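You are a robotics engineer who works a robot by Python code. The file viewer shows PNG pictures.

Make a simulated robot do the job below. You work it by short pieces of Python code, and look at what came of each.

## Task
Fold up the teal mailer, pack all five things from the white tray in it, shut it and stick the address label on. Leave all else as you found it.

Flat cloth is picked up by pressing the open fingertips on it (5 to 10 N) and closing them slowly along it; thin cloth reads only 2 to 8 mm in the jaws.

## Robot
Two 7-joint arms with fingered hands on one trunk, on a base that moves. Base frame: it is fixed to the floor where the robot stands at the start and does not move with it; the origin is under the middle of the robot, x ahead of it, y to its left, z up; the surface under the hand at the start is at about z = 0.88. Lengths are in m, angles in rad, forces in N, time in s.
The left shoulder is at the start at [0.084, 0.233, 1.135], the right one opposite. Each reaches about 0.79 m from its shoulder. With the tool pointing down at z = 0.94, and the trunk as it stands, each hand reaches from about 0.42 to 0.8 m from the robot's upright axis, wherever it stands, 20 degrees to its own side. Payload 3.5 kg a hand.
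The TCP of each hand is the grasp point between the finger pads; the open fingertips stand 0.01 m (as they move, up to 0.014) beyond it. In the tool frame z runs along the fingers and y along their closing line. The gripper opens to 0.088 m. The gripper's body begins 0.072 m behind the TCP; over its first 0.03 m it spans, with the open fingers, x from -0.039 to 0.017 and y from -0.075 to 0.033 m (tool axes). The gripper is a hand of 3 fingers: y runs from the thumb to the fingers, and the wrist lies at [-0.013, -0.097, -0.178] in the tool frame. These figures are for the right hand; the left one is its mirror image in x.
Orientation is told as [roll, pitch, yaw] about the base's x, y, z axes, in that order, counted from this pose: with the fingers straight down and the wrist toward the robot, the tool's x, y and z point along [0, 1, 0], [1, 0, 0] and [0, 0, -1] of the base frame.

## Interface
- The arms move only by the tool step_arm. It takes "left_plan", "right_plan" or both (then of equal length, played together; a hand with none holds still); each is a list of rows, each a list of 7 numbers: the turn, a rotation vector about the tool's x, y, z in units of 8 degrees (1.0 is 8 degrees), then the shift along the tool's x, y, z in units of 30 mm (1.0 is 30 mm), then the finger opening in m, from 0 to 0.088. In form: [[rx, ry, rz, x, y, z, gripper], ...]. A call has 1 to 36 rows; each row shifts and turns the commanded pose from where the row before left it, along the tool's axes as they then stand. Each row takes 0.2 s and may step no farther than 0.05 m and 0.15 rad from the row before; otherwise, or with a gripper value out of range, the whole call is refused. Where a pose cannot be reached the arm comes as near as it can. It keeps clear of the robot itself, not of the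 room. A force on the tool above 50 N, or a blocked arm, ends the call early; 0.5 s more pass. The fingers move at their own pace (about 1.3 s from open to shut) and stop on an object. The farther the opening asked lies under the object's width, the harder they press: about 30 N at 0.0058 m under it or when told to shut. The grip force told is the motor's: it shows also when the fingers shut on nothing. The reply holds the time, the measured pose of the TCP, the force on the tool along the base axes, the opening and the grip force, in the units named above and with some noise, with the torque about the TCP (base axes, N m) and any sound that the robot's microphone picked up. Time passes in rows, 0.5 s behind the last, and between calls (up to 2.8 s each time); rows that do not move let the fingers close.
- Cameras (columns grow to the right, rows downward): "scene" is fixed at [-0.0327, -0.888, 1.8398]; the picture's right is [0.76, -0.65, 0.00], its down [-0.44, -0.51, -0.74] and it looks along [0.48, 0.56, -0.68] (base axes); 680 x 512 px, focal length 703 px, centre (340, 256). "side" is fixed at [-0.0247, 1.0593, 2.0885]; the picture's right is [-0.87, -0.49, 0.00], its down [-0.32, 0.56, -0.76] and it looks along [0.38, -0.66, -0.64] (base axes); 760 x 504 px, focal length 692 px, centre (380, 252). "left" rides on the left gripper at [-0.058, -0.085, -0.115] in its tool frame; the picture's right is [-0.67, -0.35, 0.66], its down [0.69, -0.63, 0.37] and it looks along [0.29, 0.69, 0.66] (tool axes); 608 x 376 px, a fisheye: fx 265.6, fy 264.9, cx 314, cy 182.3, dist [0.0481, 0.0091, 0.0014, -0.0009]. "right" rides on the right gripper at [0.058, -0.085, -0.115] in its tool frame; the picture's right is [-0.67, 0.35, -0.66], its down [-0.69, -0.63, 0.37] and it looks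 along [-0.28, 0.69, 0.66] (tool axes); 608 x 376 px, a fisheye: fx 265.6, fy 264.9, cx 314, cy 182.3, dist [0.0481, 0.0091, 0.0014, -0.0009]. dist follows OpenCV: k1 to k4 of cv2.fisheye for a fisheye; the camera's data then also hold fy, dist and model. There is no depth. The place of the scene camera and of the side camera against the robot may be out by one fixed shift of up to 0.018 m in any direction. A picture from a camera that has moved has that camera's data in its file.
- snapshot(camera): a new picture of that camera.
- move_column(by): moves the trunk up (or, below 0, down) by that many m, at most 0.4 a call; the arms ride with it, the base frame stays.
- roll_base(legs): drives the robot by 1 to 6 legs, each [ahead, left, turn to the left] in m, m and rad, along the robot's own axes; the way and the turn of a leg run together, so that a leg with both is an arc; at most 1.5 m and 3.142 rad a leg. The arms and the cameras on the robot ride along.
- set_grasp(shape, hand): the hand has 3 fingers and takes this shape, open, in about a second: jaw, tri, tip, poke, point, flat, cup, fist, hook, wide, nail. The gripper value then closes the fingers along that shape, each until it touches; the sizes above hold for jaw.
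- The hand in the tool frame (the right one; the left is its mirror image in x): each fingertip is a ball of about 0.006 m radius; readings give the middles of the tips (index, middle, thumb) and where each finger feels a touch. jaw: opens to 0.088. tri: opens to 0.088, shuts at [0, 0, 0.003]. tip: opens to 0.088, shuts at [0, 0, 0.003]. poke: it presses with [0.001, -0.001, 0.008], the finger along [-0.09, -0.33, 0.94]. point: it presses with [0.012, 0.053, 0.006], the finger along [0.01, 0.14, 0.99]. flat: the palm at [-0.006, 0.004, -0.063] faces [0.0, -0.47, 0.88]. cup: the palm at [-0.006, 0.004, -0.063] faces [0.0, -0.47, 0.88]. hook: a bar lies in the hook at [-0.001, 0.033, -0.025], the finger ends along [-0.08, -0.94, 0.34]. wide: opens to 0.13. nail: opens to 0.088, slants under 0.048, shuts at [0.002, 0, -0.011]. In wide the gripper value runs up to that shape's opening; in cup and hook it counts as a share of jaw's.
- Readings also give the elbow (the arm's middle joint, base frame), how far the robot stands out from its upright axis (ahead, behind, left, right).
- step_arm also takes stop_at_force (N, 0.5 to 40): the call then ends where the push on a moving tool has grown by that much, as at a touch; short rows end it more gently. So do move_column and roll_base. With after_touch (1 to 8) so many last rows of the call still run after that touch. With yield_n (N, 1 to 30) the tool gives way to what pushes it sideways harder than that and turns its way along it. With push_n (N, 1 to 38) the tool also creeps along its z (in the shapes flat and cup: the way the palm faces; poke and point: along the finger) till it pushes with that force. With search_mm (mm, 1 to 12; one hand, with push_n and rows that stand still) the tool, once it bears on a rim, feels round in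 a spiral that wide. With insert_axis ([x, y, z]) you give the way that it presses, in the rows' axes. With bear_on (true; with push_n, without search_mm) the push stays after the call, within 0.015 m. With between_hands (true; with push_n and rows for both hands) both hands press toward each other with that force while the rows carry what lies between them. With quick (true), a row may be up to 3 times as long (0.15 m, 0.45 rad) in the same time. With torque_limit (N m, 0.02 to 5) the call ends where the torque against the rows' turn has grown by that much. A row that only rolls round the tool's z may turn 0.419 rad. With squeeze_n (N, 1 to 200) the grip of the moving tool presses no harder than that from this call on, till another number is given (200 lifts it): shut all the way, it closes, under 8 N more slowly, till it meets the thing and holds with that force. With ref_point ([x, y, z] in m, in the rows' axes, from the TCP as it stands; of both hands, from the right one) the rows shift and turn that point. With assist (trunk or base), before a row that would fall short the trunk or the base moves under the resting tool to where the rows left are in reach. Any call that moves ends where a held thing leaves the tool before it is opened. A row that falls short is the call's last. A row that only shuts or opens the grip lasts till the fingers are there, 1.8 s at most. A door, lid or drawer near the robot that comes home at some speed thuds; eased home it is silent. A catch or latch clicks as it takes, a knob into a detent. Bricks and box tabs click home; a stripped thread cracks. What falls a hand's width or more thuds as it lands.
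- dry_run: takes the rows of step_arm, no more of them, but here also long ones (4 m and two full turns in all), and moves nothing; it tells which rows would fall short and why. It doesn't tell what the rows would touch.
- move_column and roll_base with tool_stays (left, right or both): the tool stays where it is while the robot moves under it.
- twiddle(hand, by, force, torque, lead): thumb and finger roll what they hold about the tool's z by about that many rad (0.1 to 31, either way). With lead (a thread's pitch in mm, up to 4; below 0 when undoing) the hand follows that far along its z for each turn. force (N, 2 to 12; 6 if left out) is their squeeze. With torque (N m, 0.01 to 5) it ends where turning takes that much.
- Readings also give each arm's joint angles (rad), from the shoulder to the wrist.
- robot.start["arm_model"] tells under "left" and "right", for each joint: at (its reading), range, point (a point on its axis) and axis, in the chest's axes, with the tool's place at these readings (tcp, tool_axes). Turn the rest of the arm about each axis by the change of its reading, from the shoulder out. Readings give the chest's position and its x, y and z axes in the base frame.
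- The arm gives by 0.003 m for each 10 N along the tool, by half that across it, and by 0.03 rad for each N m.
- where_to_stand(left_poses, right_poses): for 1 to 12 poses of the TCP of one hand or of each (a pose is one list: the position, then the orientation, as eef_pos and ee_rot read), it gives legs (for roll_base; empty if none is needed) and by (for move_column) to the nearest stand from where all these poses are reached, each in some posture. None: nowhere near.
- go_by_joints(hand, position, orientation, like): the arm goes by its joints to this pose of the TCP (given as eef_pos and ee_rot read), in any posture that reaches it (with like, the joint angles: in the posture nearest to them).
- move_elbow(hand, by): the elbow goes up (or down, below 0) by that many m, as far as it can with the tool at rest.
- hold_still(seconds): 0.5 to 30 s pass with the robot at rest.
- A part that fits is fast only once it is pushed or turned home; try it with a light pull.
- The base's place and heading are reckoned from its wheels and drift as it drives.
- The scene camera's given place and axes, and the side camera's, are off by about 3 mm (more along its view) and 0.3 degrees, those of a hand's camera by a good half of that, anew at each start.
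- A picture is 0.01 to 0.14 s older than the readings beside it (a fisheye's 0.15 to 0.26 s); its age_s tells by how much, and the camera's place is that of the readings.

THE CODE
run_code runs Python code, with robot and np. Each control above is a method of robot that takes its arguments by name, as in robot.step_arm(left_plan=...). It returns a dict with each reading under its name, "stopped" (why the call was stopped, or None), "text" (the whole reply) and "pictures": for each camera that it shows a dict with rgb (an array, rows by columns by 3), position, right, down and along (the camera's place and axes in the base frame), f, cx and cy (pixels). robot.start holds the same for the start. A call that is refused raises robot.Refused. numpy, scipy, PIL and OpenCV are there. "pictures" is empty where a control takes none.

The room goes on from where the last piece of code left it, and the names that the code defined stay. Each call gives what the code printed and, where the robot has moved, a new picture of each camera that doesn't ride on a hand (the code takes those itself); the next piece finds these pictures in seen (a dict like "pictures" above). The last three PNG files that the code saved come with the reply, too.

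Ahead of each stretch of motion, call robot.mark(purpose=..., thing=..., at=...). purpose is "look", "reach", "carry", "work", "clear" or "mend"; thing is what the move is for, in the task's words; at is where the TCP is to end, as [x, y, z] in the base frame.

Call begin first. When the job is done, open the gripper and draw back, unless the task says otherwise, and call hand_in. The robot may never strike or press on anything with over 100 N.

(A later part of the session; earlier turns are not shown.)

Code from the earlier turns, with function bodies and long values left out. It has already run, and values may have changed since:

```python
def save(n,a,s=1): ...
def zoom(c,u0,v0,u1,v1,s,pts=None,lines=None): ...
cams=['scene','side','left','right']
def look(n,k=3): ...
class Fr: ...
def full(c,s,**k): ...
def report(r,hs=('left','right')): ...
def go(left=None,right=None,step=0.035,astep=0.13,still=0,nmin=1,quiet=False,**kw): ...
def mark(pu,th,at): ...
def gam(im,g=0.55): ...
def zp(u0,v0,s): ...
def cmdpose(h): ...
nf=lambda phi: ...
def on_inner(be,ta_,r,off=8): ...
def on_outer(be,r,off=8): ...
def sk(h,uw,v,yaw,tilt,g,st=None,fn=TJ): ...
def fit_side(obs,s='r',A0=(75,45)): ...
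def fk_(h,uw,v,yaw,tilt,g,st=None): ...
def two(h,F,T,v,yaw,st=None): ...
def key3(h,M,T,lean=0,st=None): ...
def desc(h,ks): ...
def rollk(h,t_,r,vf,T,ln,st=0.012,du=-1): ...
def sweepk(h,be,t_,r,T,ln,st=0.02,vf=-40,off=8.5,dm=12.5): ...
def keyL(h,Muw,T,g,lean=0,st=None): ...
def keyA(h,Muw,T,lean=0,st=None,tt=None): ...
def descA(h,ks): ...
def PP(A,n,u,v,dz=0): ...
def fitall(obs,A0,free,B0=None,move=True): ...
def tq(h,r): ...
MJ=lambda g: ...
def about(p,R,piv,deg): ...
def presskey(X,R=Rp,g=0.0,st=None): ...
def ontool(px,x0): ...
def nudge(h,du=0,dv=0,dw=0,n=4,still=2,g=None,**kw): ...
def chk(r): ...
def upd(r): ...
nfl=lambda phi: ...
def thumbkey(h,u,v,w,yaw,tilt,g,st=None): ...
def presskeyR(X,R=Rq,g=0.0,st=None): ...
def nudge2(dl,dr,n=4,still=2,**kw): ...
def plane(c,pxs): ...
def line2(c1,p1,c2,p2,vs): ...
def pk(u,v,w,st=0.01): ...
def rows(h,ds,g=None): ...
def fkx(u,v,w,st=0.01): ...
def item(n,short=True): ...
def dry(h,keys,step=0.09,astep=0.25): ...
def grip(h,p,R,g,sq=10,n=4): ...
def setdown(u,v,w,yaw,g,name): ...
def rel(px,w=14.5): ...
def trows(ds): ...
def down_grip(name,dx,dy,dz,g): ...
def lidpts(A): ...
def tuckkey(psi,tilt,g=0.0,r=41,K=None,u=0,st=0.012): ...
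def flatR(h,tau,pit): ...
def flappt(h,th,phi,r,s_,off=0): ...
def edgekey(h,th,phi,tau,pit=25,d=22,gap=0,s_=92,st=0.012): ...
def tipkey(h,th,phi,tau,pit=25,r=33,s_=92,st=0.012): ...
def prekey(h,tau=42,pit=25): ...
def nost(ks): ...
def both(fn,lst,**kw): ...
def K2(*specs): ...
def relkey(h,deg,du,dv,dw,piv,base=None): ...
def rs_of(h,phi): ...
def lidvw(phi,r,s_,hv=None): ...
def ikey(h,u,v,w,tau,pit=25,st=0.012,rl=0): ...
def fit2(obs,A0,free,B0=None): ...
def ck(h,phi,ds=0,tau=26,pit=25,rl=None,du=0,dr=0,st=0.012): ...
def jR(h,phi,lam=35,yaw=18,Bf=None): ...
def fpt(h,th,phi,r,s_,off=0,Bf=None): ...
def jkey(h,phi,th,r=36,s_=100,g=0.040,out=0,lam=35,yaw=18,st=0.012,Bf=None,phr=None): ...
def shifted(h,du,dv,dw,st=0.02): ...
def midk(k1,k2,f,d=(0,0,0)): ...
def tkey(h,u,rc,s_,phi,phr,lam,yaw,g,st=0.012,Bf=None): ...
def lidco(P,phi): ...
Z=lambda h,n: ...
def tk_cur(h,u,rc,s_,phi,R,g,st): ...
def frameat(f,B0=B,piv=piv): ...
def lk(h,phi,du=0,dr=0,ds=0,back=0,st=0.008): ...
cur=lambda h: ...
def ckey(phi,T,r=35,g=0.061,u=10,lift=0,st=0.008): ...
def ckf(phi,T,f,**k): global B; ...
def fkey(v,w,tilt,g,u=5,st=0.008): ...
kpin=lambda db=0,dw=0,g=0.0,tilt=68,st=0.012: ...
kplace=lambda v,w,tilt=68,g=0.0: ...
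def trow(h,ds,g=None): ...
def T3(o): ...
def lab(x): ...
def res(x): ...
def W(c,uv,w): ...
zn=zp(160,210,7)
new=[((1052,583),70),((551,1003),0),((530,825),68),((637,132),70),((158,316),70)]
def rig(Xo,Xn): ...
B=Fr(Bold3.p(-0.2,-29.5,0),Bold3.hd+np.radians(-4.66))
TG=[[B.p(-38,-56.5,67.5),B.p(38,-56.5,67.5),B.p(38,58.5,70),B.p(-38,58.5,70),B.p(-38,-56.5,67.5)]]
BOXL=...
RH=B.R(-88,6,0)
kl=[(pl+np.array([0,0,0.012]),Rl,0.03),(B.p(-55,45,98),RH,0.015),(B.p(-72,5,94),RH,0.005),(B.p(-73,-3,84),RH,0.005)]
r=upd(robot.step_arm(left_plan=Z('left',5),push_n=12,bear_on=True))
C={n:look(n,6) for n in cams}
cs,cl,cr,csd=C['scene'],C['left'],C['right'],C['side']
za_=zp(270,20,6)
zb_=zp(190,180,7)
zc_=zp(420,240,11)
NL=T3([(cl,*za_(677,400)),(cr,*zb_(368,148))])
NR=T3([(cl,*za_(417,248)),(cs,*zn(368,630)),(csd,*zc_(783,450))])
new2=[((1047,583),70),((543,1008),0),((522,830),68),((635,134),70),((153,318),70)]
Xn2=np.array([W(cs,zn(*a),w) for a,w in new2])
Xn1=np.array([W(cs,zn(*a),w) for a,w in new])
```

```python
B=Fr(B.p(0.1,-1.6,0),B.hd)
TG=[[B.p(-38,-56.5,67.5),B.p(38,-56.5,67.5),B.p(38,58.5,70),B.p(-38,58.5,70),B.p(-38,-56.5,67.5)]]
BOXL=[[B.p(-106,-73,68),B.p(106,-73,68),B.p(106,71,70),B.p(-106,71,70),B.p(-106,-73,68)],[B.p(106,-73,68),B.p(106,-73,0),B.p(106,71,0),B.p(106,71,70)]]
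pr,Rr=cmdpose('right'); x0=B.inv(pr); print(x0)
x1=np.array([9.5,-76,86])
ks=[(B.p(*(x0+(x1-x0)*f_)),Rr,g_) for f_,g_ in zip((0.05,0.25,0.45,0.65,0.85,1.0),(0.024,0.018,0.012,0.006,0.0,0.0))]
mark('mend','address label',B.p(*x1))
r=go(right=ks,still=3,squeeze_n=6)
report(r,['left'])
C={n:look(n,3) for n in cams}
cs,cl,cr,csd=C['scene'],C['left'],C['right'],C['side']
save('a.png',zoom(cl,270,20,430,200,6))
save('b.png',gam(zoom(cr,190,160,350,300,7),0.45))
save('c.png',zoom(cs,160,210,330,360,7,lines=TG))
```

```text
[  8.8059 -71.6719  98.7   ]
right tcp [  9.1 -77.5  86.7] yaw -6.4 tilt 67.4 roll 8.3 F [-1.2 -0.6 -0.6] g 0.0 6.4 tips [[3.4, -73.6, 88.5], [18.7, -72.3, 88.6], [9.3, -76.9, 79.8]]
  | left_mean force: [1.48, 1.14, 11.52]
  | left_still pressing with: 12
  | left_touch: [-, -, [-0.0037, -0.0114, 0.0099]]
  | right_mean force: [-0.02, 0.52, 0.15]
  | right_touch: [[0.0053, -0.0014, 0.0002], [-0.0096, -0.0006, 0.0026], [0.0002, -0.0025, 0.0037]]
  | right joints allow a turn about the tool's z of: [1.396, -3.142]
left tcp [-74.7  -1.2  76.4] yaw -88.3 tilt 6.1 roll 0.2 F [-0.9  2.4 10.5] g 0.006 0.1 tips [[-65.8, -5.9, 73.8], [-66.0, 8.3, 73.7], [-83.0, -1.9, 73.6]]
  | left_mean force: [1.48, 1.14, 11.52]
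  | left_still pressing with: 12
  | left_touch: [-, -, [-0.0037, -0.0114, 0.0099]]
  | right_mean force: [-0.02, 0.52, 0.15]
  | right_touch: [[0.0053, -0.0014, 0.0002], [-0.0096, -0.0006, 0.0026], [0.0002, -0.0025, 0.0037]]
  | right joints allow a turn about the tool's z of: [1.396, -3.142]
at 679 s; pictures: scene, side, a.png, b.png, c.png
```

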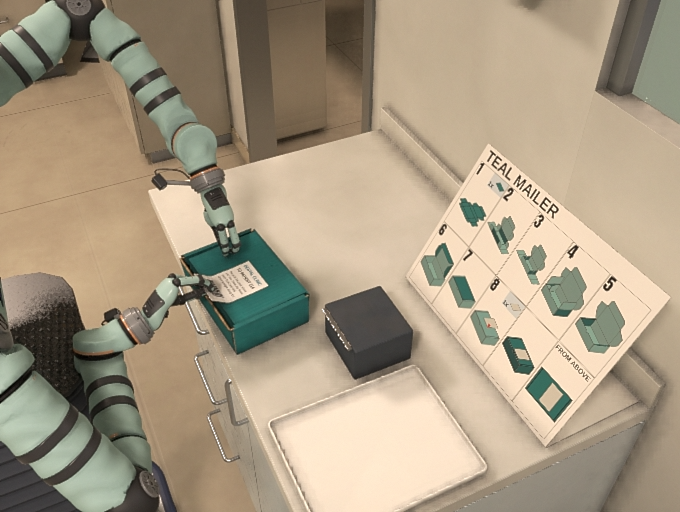

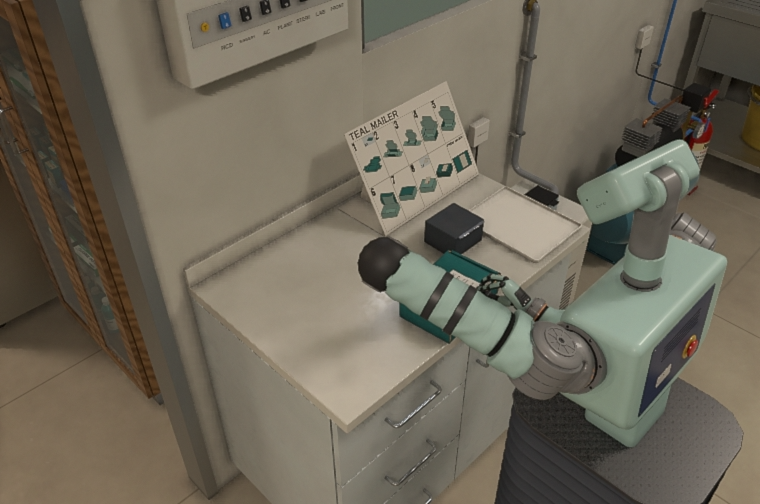

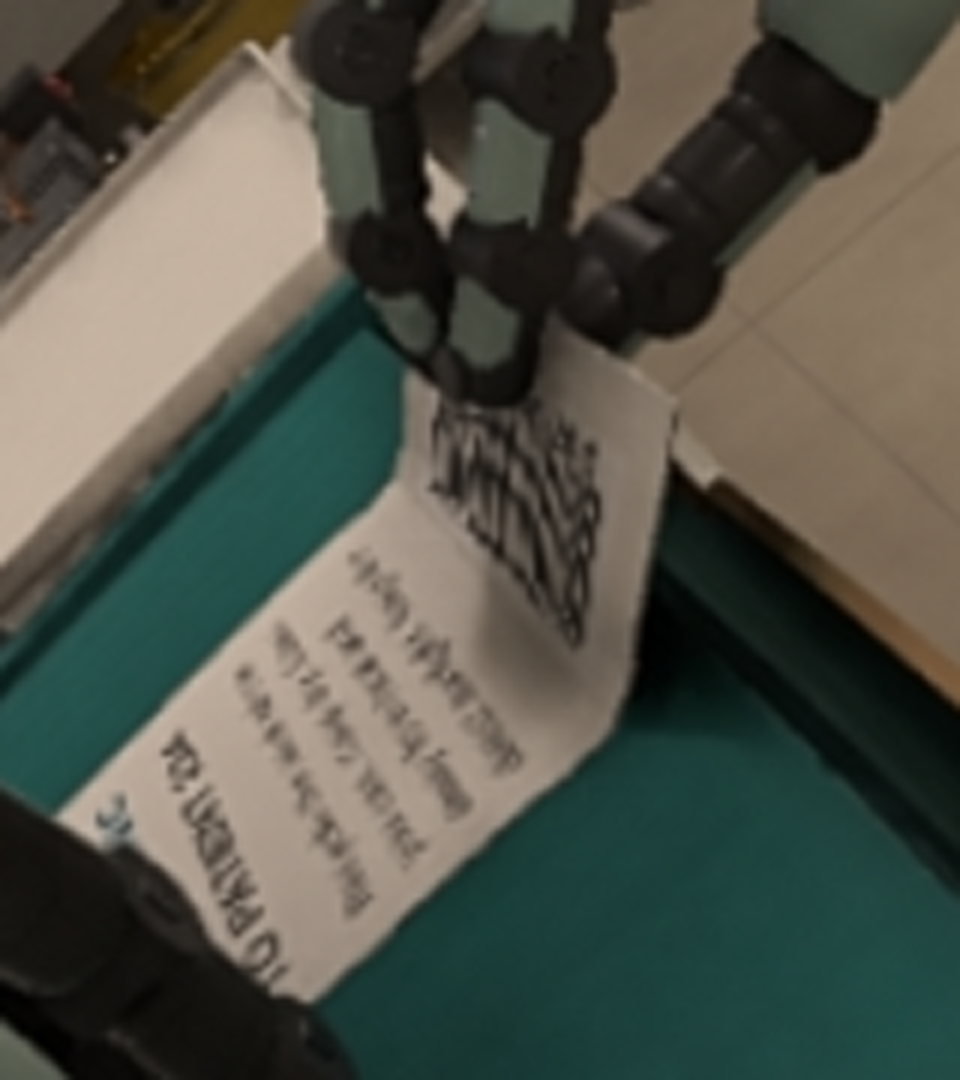

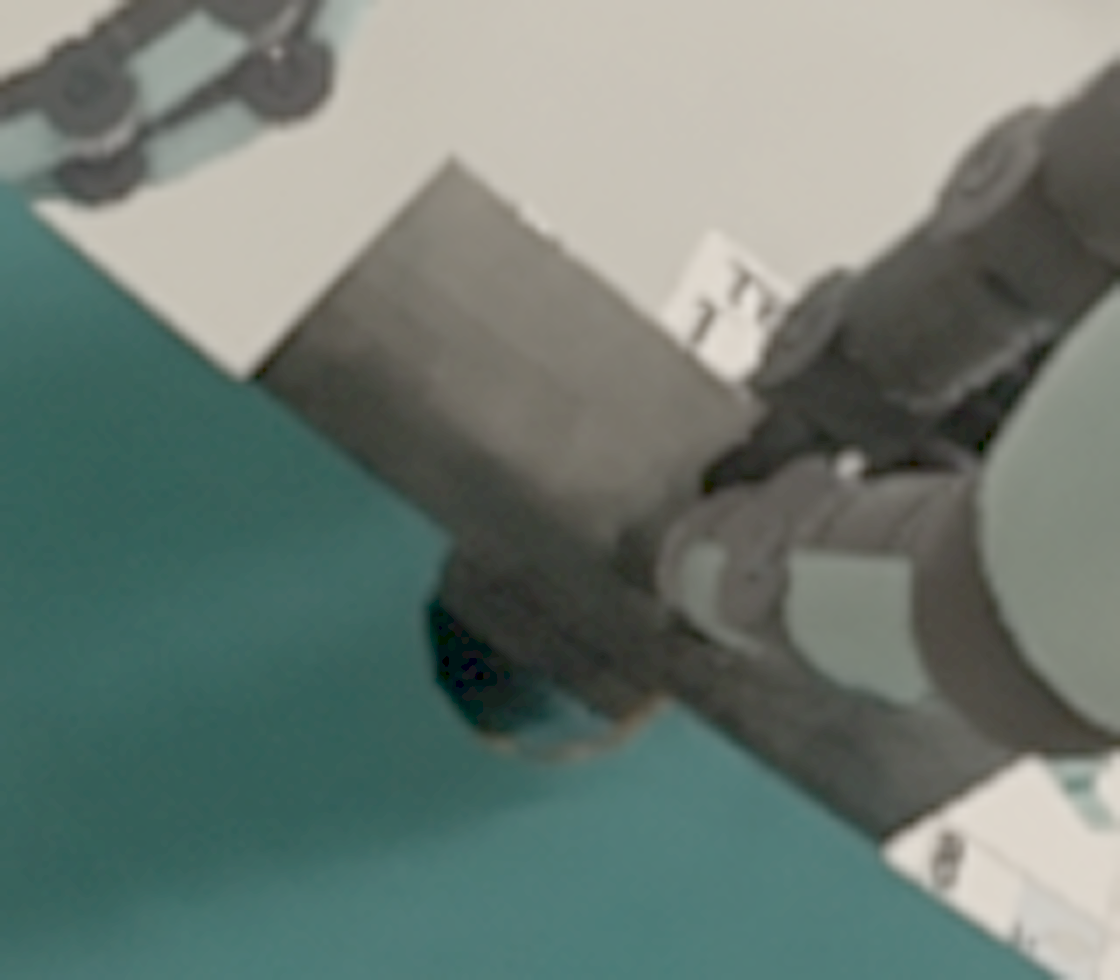

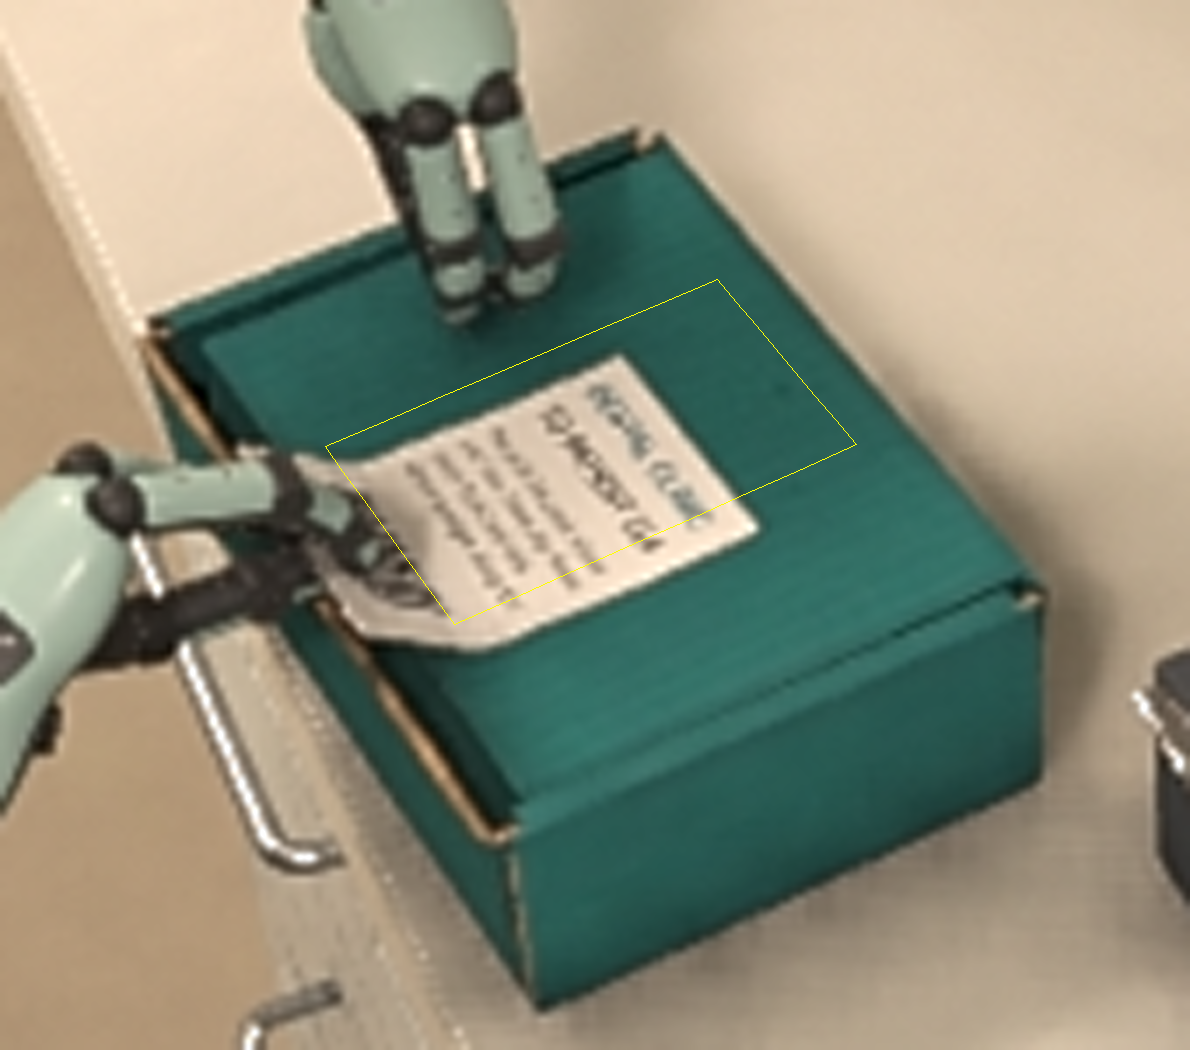

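```python
pr,Rr=cmdpose('right'); x0=B.inv(pr)
ks=[(B.p(9.3,-72.5,92),Rr,0.0,0.004),(B.p(9.5,-62,109.5),Rr,0.0,0.004)]
mark('mend','address label',ks[-1][0])
r=go(right=ks,still=2,stop_at_force=5)
report(r,['left'])
C={n:look(n,3) for n in cams}
cs,cl,cr,csd=C['scene'],C['left'],C['right'],C['side']
save('a.png',zoom(cl,250,0,430,200,5.5))
save('b.png',gam(zoom(cr,170,160,350,320,6),0.45))
save('c.png',zoom(cs,160,210,330,360,7,lines=TG))
```

```text
right tcp [ 10.3 -62.6 107.7] yaw -6.4 tilt 67.4 roll 8.3 F [-0.3 -0.6 -0.6] g 0.0 6.2 tips [[4.6, -58.8, 109.5], [19.9, -57.4, 109.6], [10.5, -62.0, 100.8]]
  | left_mean force: [1.14, -0.38, 11.19]
  | left_still pressing with: 12
  | left_touch: [-, -, [-0.0035, -0.011, 0.0101]]
  | right_mean force: [-0.16, 0.25, -0.03]
  | right_touch: [[0.0045, -0.0008, 0.0031], [-0.009, -0.0002, 0.0027], [-0.0005, -0.0025, 0.0033]]
  | right joints allow a turn about the tool's z of: [1.396, -3.142]
left tcp [-74.5  -1.   76.1] yaw -88.3 tilt 6.1 roll 0.1 F [ 0.7  2.3 13.1] g 0.007 0.0 tips [[-65.6, -5.6, 73.5], [-65.8, 8.5, 73.3], [-82.8, -1.6, 73.3]]
  | left_mean force: [1.14, -0.38, 11.19]
  | left_still pressing with: 12
  | left_touch: [-, -, [-0.0035, -0.011, 0.0101]]
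  | right_mean force: [-0.16, 0.25, -0.03]
  | right_touch: [[0.0045, -0.0008, 0.0031], [-0.009, -0.0002, 0.0027], [-0.0005, -0.0025, 0.0033]]
  | right joints allow a turn about the tool's z of: [1.396, -3.142]
at 682 s; pictures: scene, side, a.png, b.png, c.png
```

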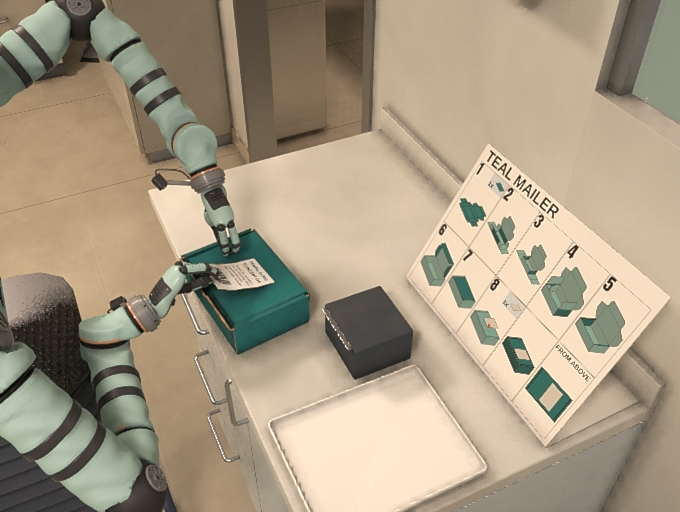

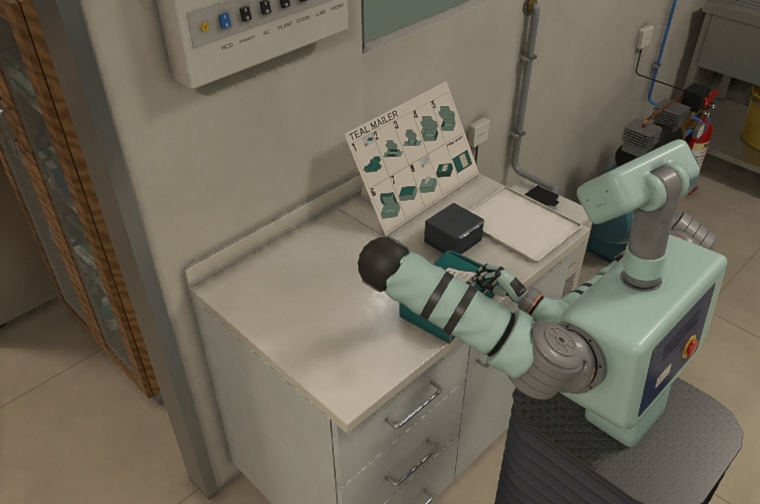

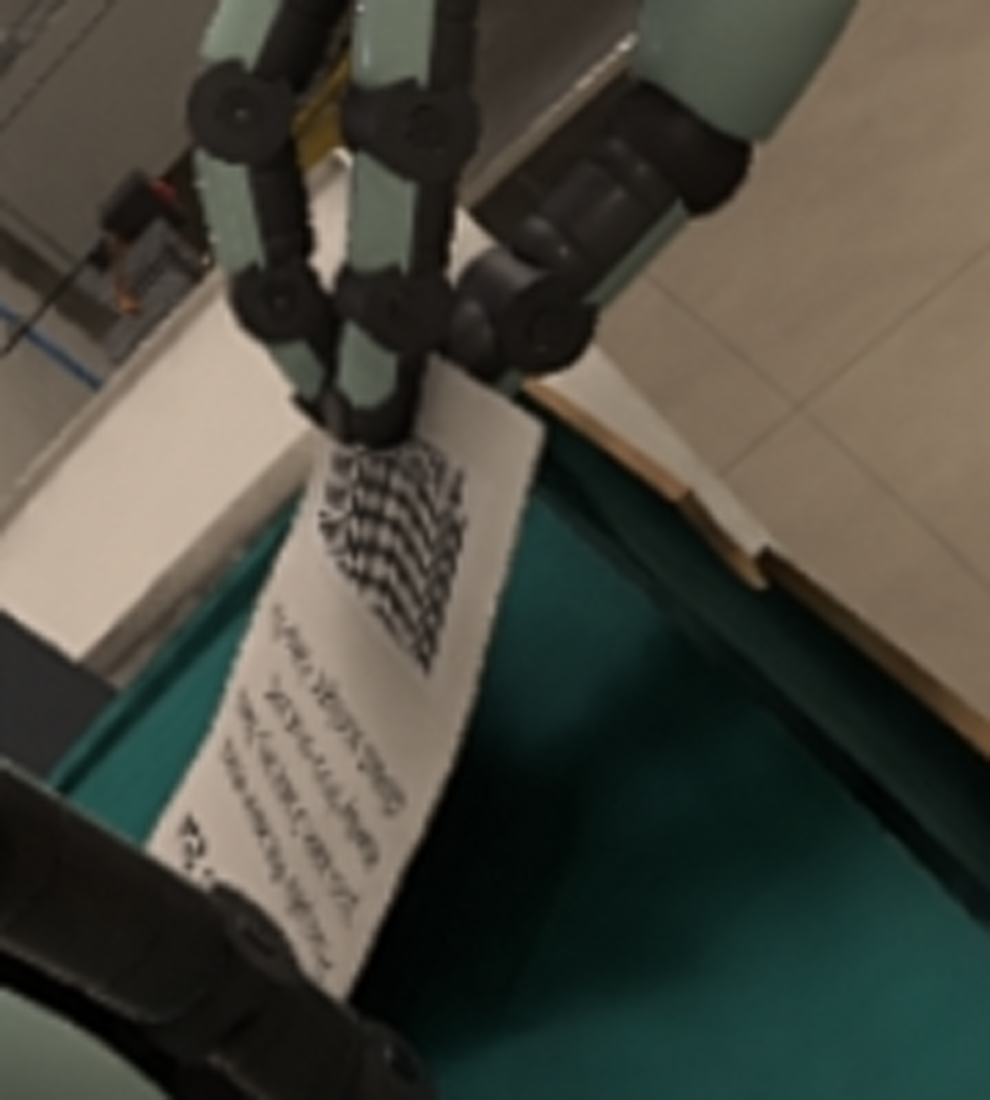

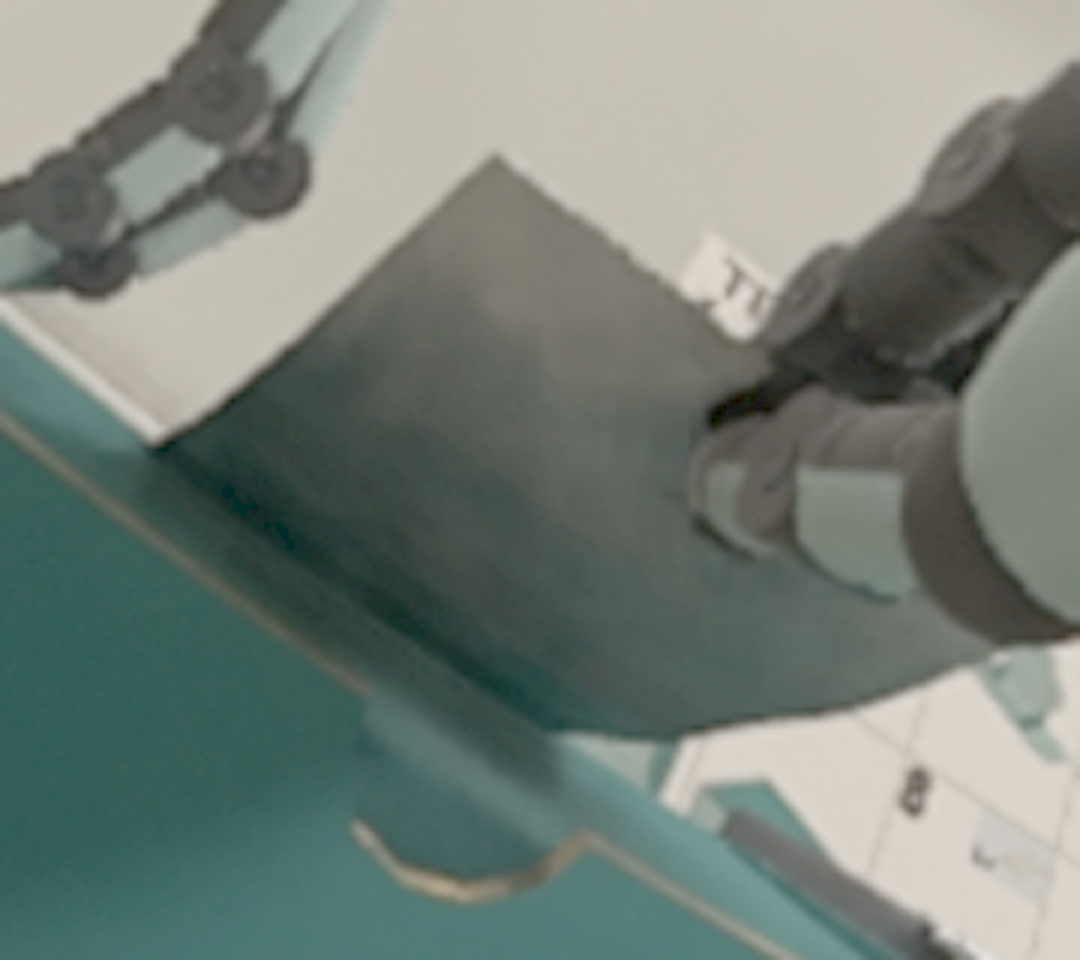

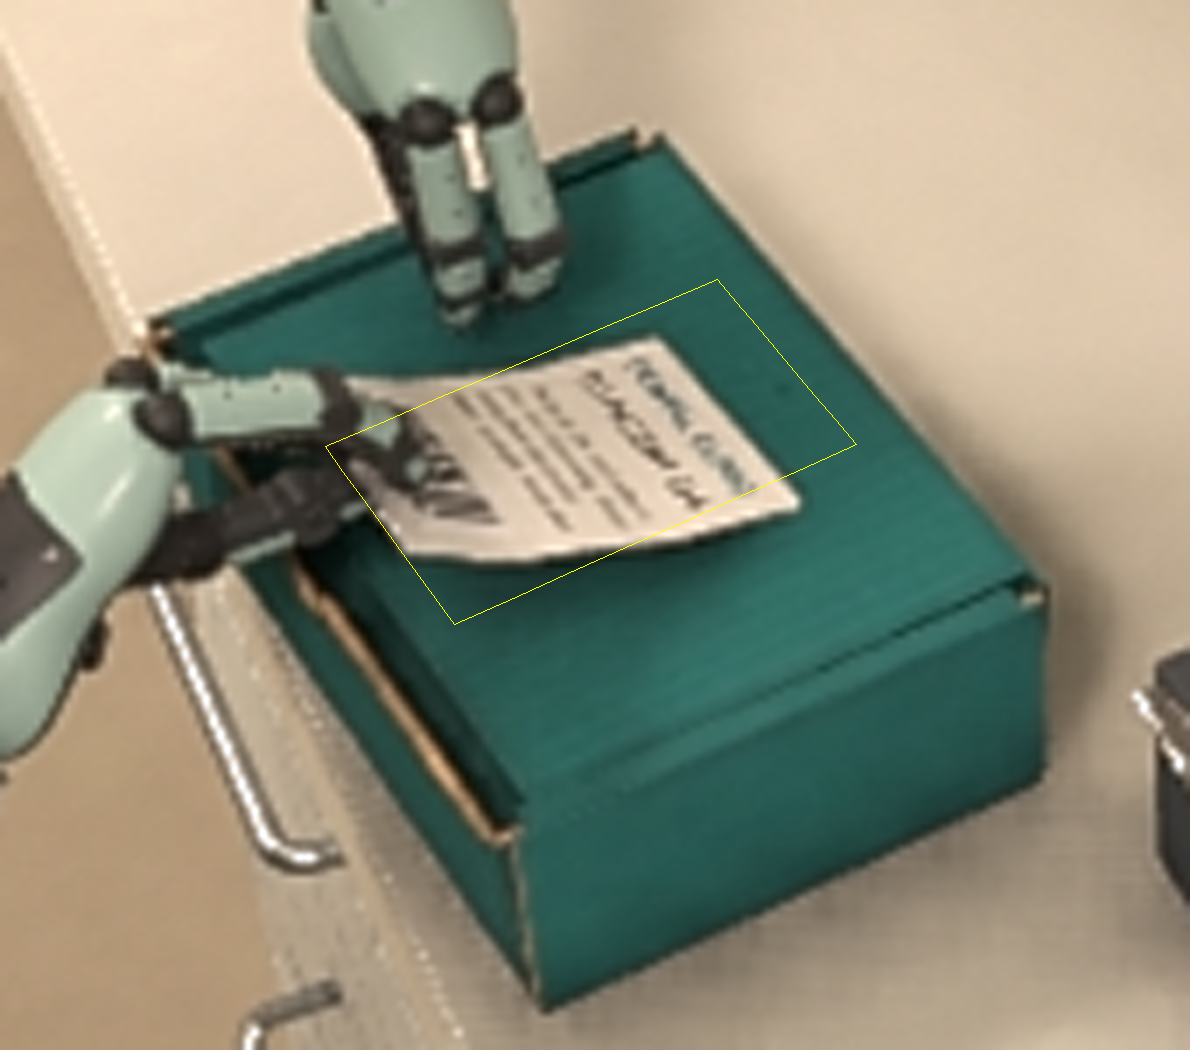

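```python
ks=[(B.p(2,-47,107),Rr,0.0,0.007),(B.p(-1,-42.5,98),Rr,0.0,0.006),(B.p(-1,-42,88),Rr,0.0,0.005)]
mark('mend','address label',ks[-1][0])
r=go(right=ks,still=2)
report(r,['left'])
C={n:look(n,4) for n in cams}
cs,cl,cr,csd=C['scene'],C['left'],C['right'],C['side']
save('a.png',zoom(cl,200,0,520,376,3,lines=TG+BOXL[:1]))
save('b.png',zoom(csd,390,240,510,330,9,lines=TG+BOXL[:1]))
save('c.png',zoom(cs,160,210,330,360,7,lines=TG+BOXL[:1]))
```

```text
right tcp [ -0.1 -39.6  90.3] yaw -6.5 tilt 67.4 roll 8.3 F [ 1.2 -0.6 -0.5] g 0.0 6.2 tips [[-5.7, -35.7, 92.1], [9.0, -34.9, 92.5], [-0.2, -40.0, 84.7]]
  | left_mean force: [1.07, 0.37, 11.28]
  | left_still pressing with: 12
  | left_touch: [-, -, [-0.0032, -0.0124, 0.01]]
  | right_mean force: [-0.34, -0.63, -0.06]
  | right_touch: [[0.0038, -0.0012, 0.003], [-0.0088, 0.0, 0.003], [0.0001, -0.0005, 0.0029]]
  | right joints allow a turn about the tool's z of: [1.222, -2.967]
left tcp [-73.8  -0.5  76.2] yaw -88.3 tilt 6.0 roll 0.1 F [-1.6  0.6 12. ] g 0.0058 0.0 tips [[-64.9, -5.1, 73.6], [-65.1, 9.0, 73.4], [-83.6, -1.0, 72.0]]
  | left_mean force: [1.07, 0.37, 11.28]
  | left_still pressing with: 12
  | left_touch: [-, -, [-0.0032, -0.0124, 0.01]]
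  | right_mean force: [-0.34, -0.63, -0.06]
  | right_touch: [[0.0038, -0.0012, 0.003], [-0.0088, 0.0, 0.003], [0.0001, -0.0005, 0.0029]]
  | right joints allow a turn about the tool's z of: [1.222, -2.967]
at 684 s; pictures: scene, side, a.png, b.png, c.png
```

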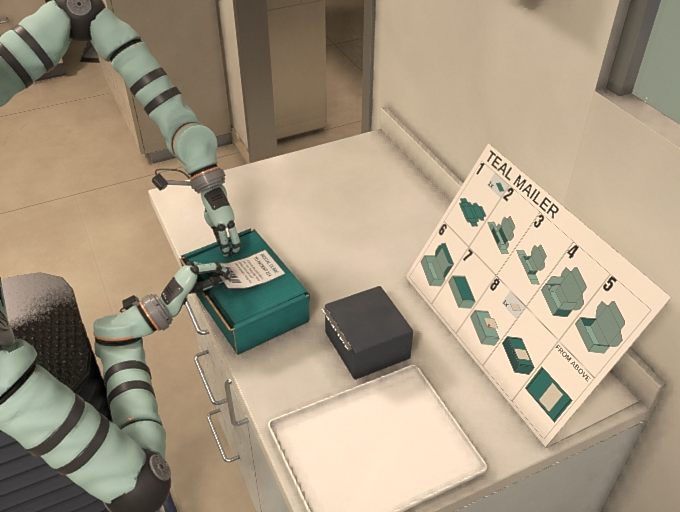

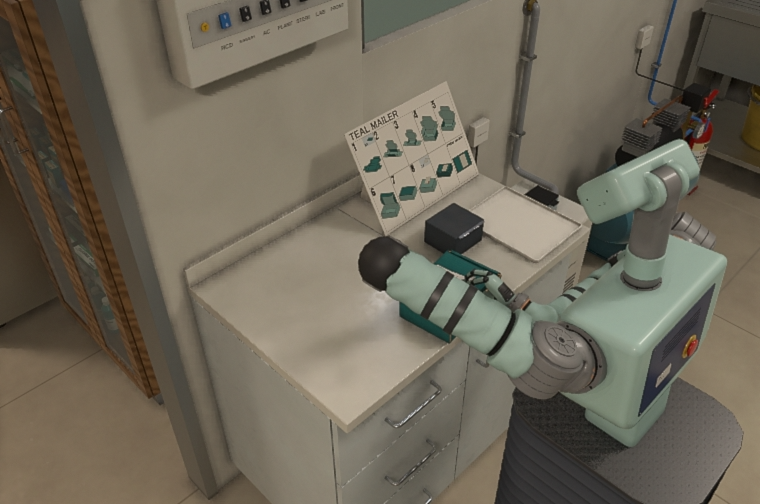

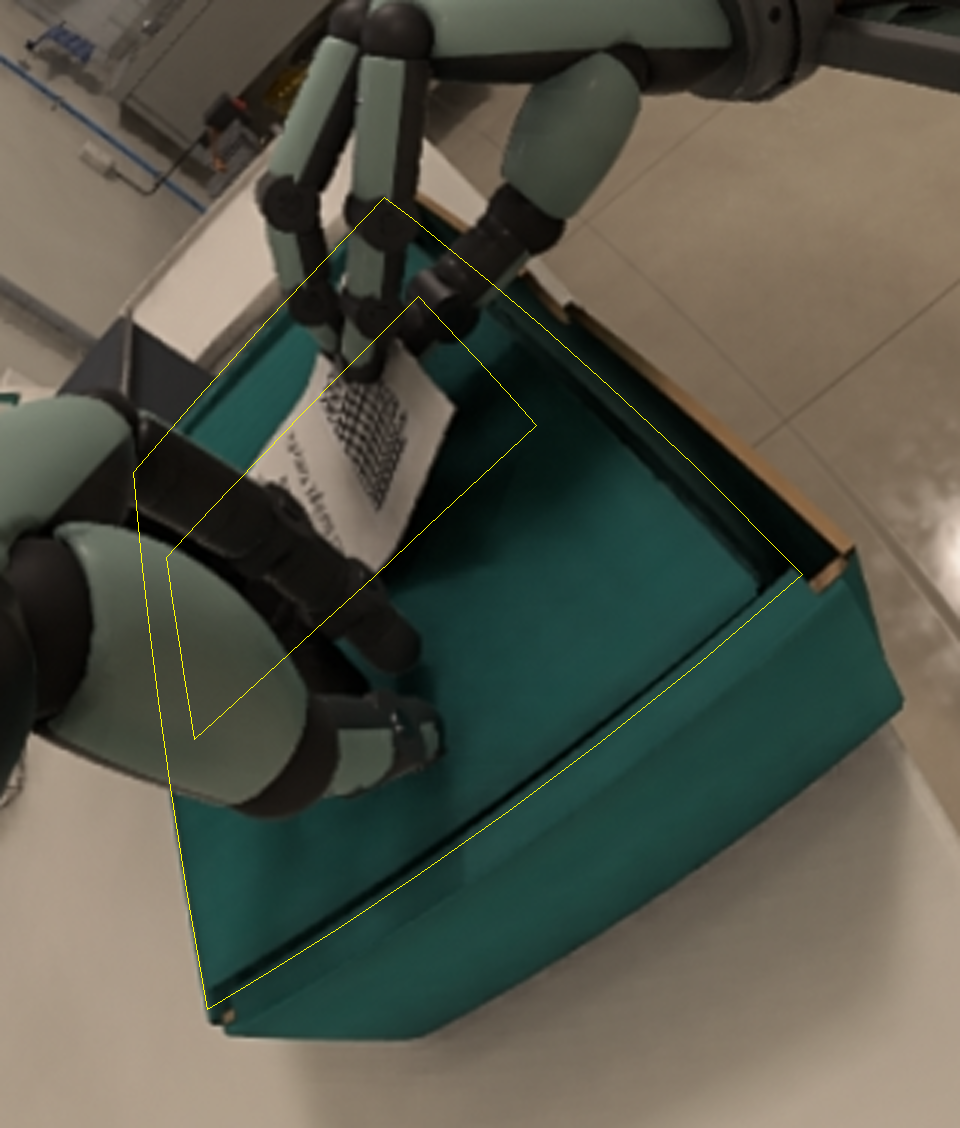

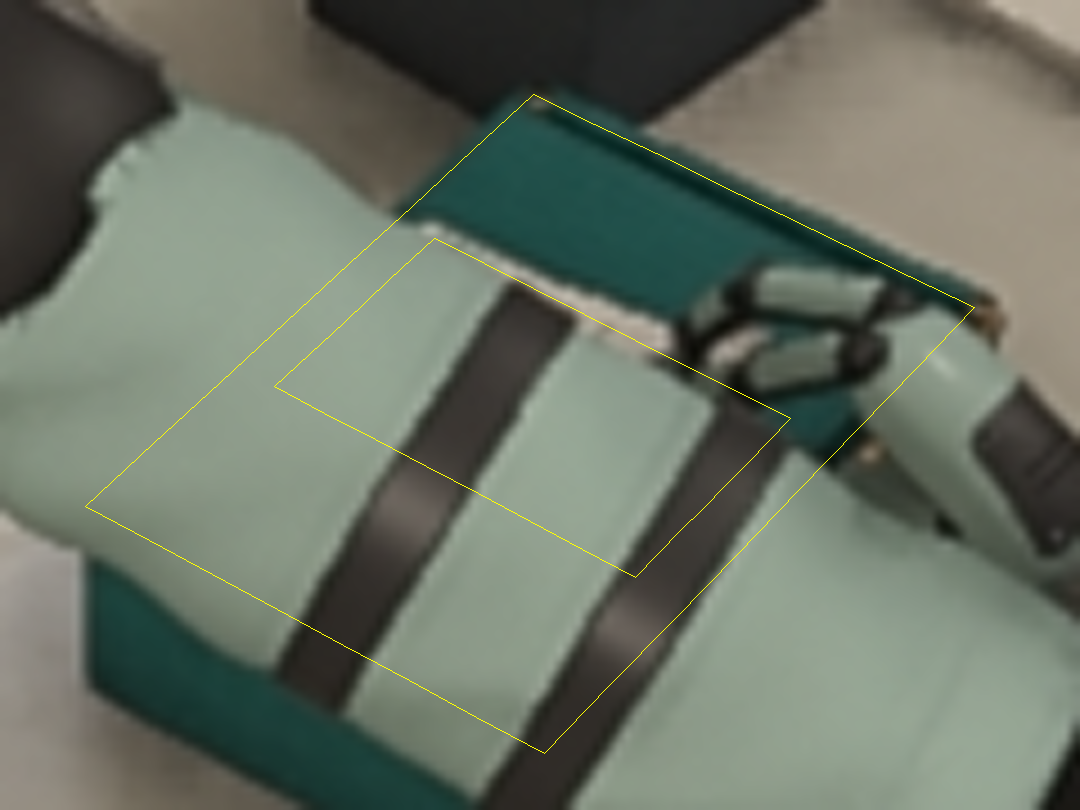

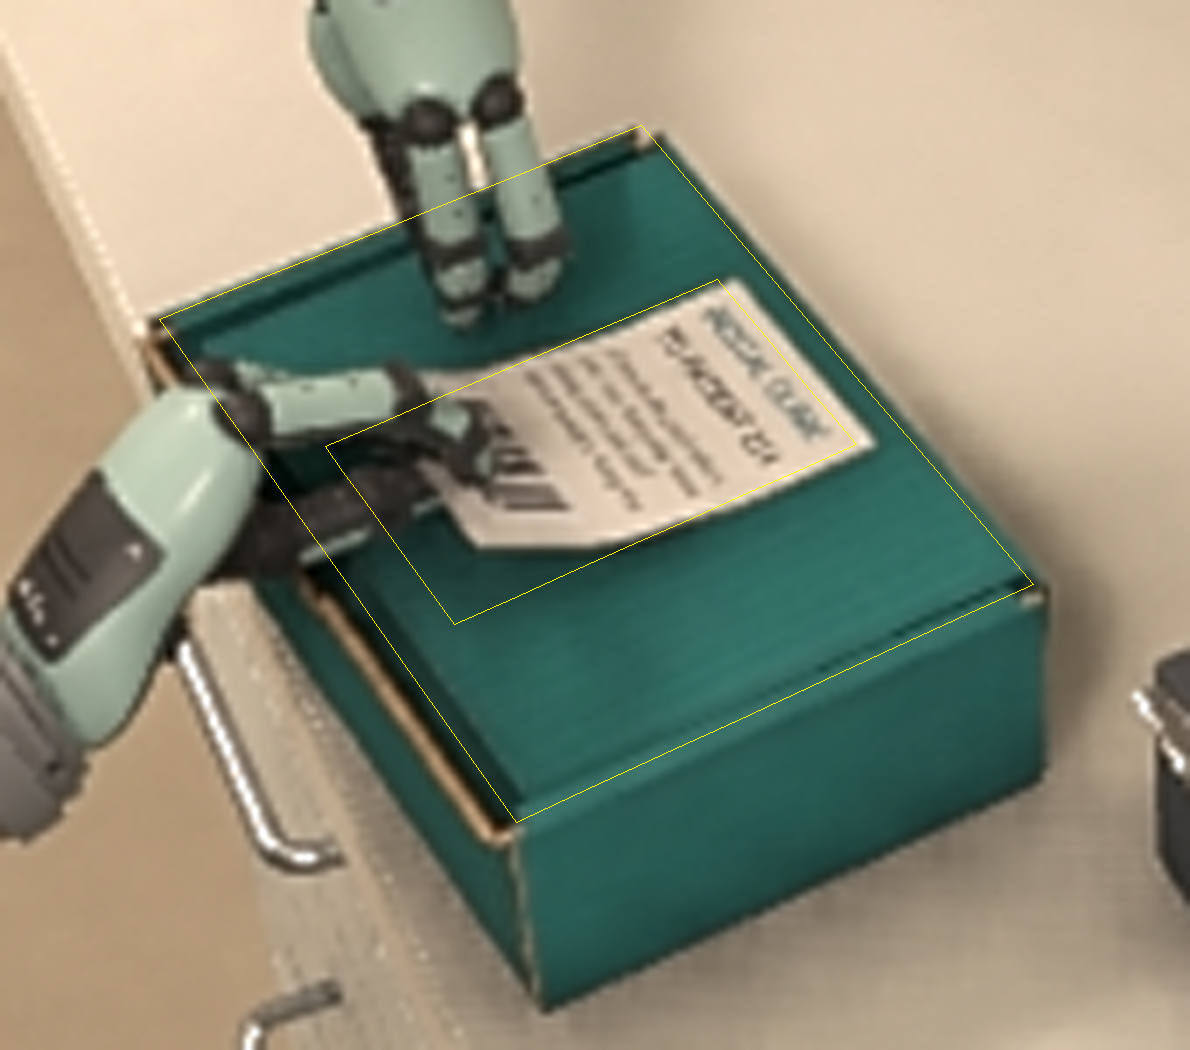

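```python
pl,Rl=cmdpose('left')
RW=B.R(-90,0,0)
kl=[(pl+np.array([0,0,0.014]),Rl,0.005),(B.p(-45,6,96),B.R(-89,3,0),0.018),(B.p(-8,7,93),RW,0.03),(B.p(0,7,85),RW,0.03)]
print(dry('left',kl+[(B.p(0,-45,76),RW,0.03),(B.p(0,50,78),RW,0.03)]))
```

```text
every row is in reach
at 684 s; pictures: scene, side
```

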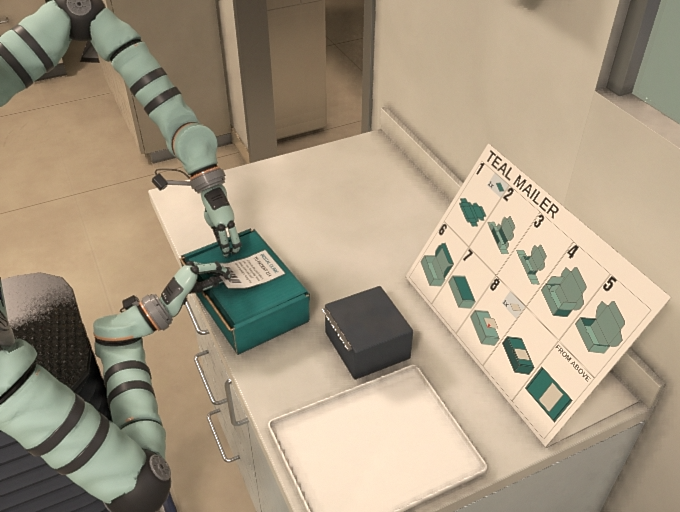

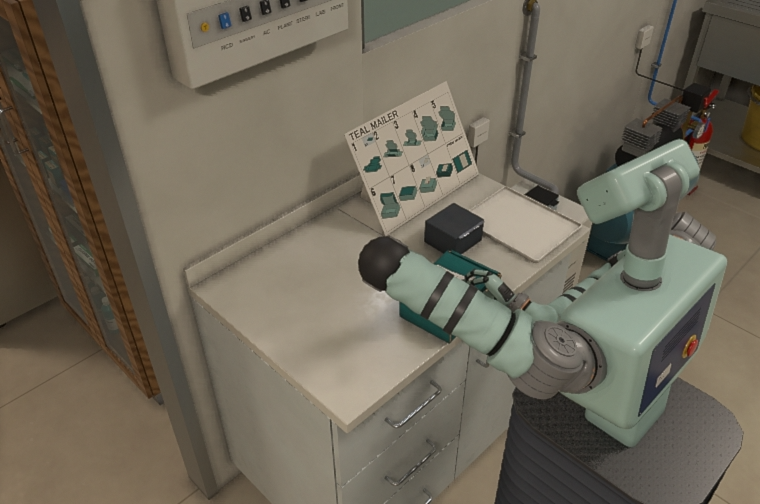

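```python
mark('work','address label',B.p(0,7,76))
pr,Rr=cmdpose('right')
r=go(left=kl,right=[(B.p(-0.5,-41.5,88),Rr,0.0)],step=0.03)
r=go(left=[(B.p(0,7,72),RW,0.03,0.004)],stop_at_force=4,quiet=True)
print(r['stopped'])
r=upd(robot.step_arm(left_plan=Z('left',8),push_n=16,bear_on=True))
report(r)
C={n:look(n,4) for n in cams}
cs,cl,cr,csd=C['scene'],C['left'],C['right'],C['side']
save('a.png',zoom(cl,250,30,550,376,3.2,lines=TG))
save('b.png',gam(zoom(cr,170,140,370,320,5.5),0.45))
save('c.png',zoom(cs,160,210,330,360,7,lines=TG+BOXL[:1]))
```

```text
left tcp [-1.   6.2 84.1] yaw -89.9 tilt 0.2 roll -0.3 F [ 0.   0.  -0.2] g 0.0288 0.1 tips [[19.1, 0.8, 81.3], [19.9, 15.9, 81.0], [-22.4, 6.4, 81.2]]
right tcp [ -0.  -42.3  88. ] yaw -6.5 tilt 67.4 roll 8.3 F [1.1 0.3 0.2] g 0.0 6.2 tips [[-5.7, -38.4, 89.8], [9.0, -37.6, 90.2], [-0.1, -42.7, 82.4]]
  | right_touch: [[0.0041, -0.001, 0.0026], [-0.009, -0.0008, 0.0034], [-0.0004, -0.0011, 0.0026]]
  | left joints allow a turn about the tool's z of: [2.094, -1.047]
  | right joints allow a turn about the tool's z of: [1.396, -2.967]
stopped in row 5 (left hand): the force on the tool changed by as much as was asked; the commanded pose now lies on the row's line, as far along as the tool got
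left tcp [ 1.4  5.8 76.2] yaw -89.7 tilt 0.1 roll 0.2 F [-1.4  0.5 14.8] g 0.031 0.0 tips [[23.4, 0.6, 73.2], [21.6, 15.4, 73.6], [-20.3, 5.1, 74.3]]
right tcp [ -1.2 -42.1  86.7] yaw -6.6 tilt 67.5 roll 8.2 F [ 2.   1.4 -2.7] g 0.0 5.6 tips [[-6.3, -37.5, 87.2], [7.9, -37.4, 88.9], [-1.8, -42.2, 79.4]]
  | left_mean force: [0.75, 0.86, 14.4]
  | left_still pressing with: 16
  | left_touch: [[-0.008, 0.0229, 0.0099], [0.0108, 0.0194, 0.0098], [-0.003, -0.0255, 0.0107]]
  | right_mean force: [1.5, -1.7, -2.75]
  | right_touch: [[0.0047, -0.0009, -0.0005], [-0.0095, -0.0008, 0.0021], [0.0006, -0.0026, 0.0037]]
  | left joints allow a turn about the tool's z of: [1.92, -1.047]
at 689 s; pictures: scene, side, a.png, b.png, c.png
```

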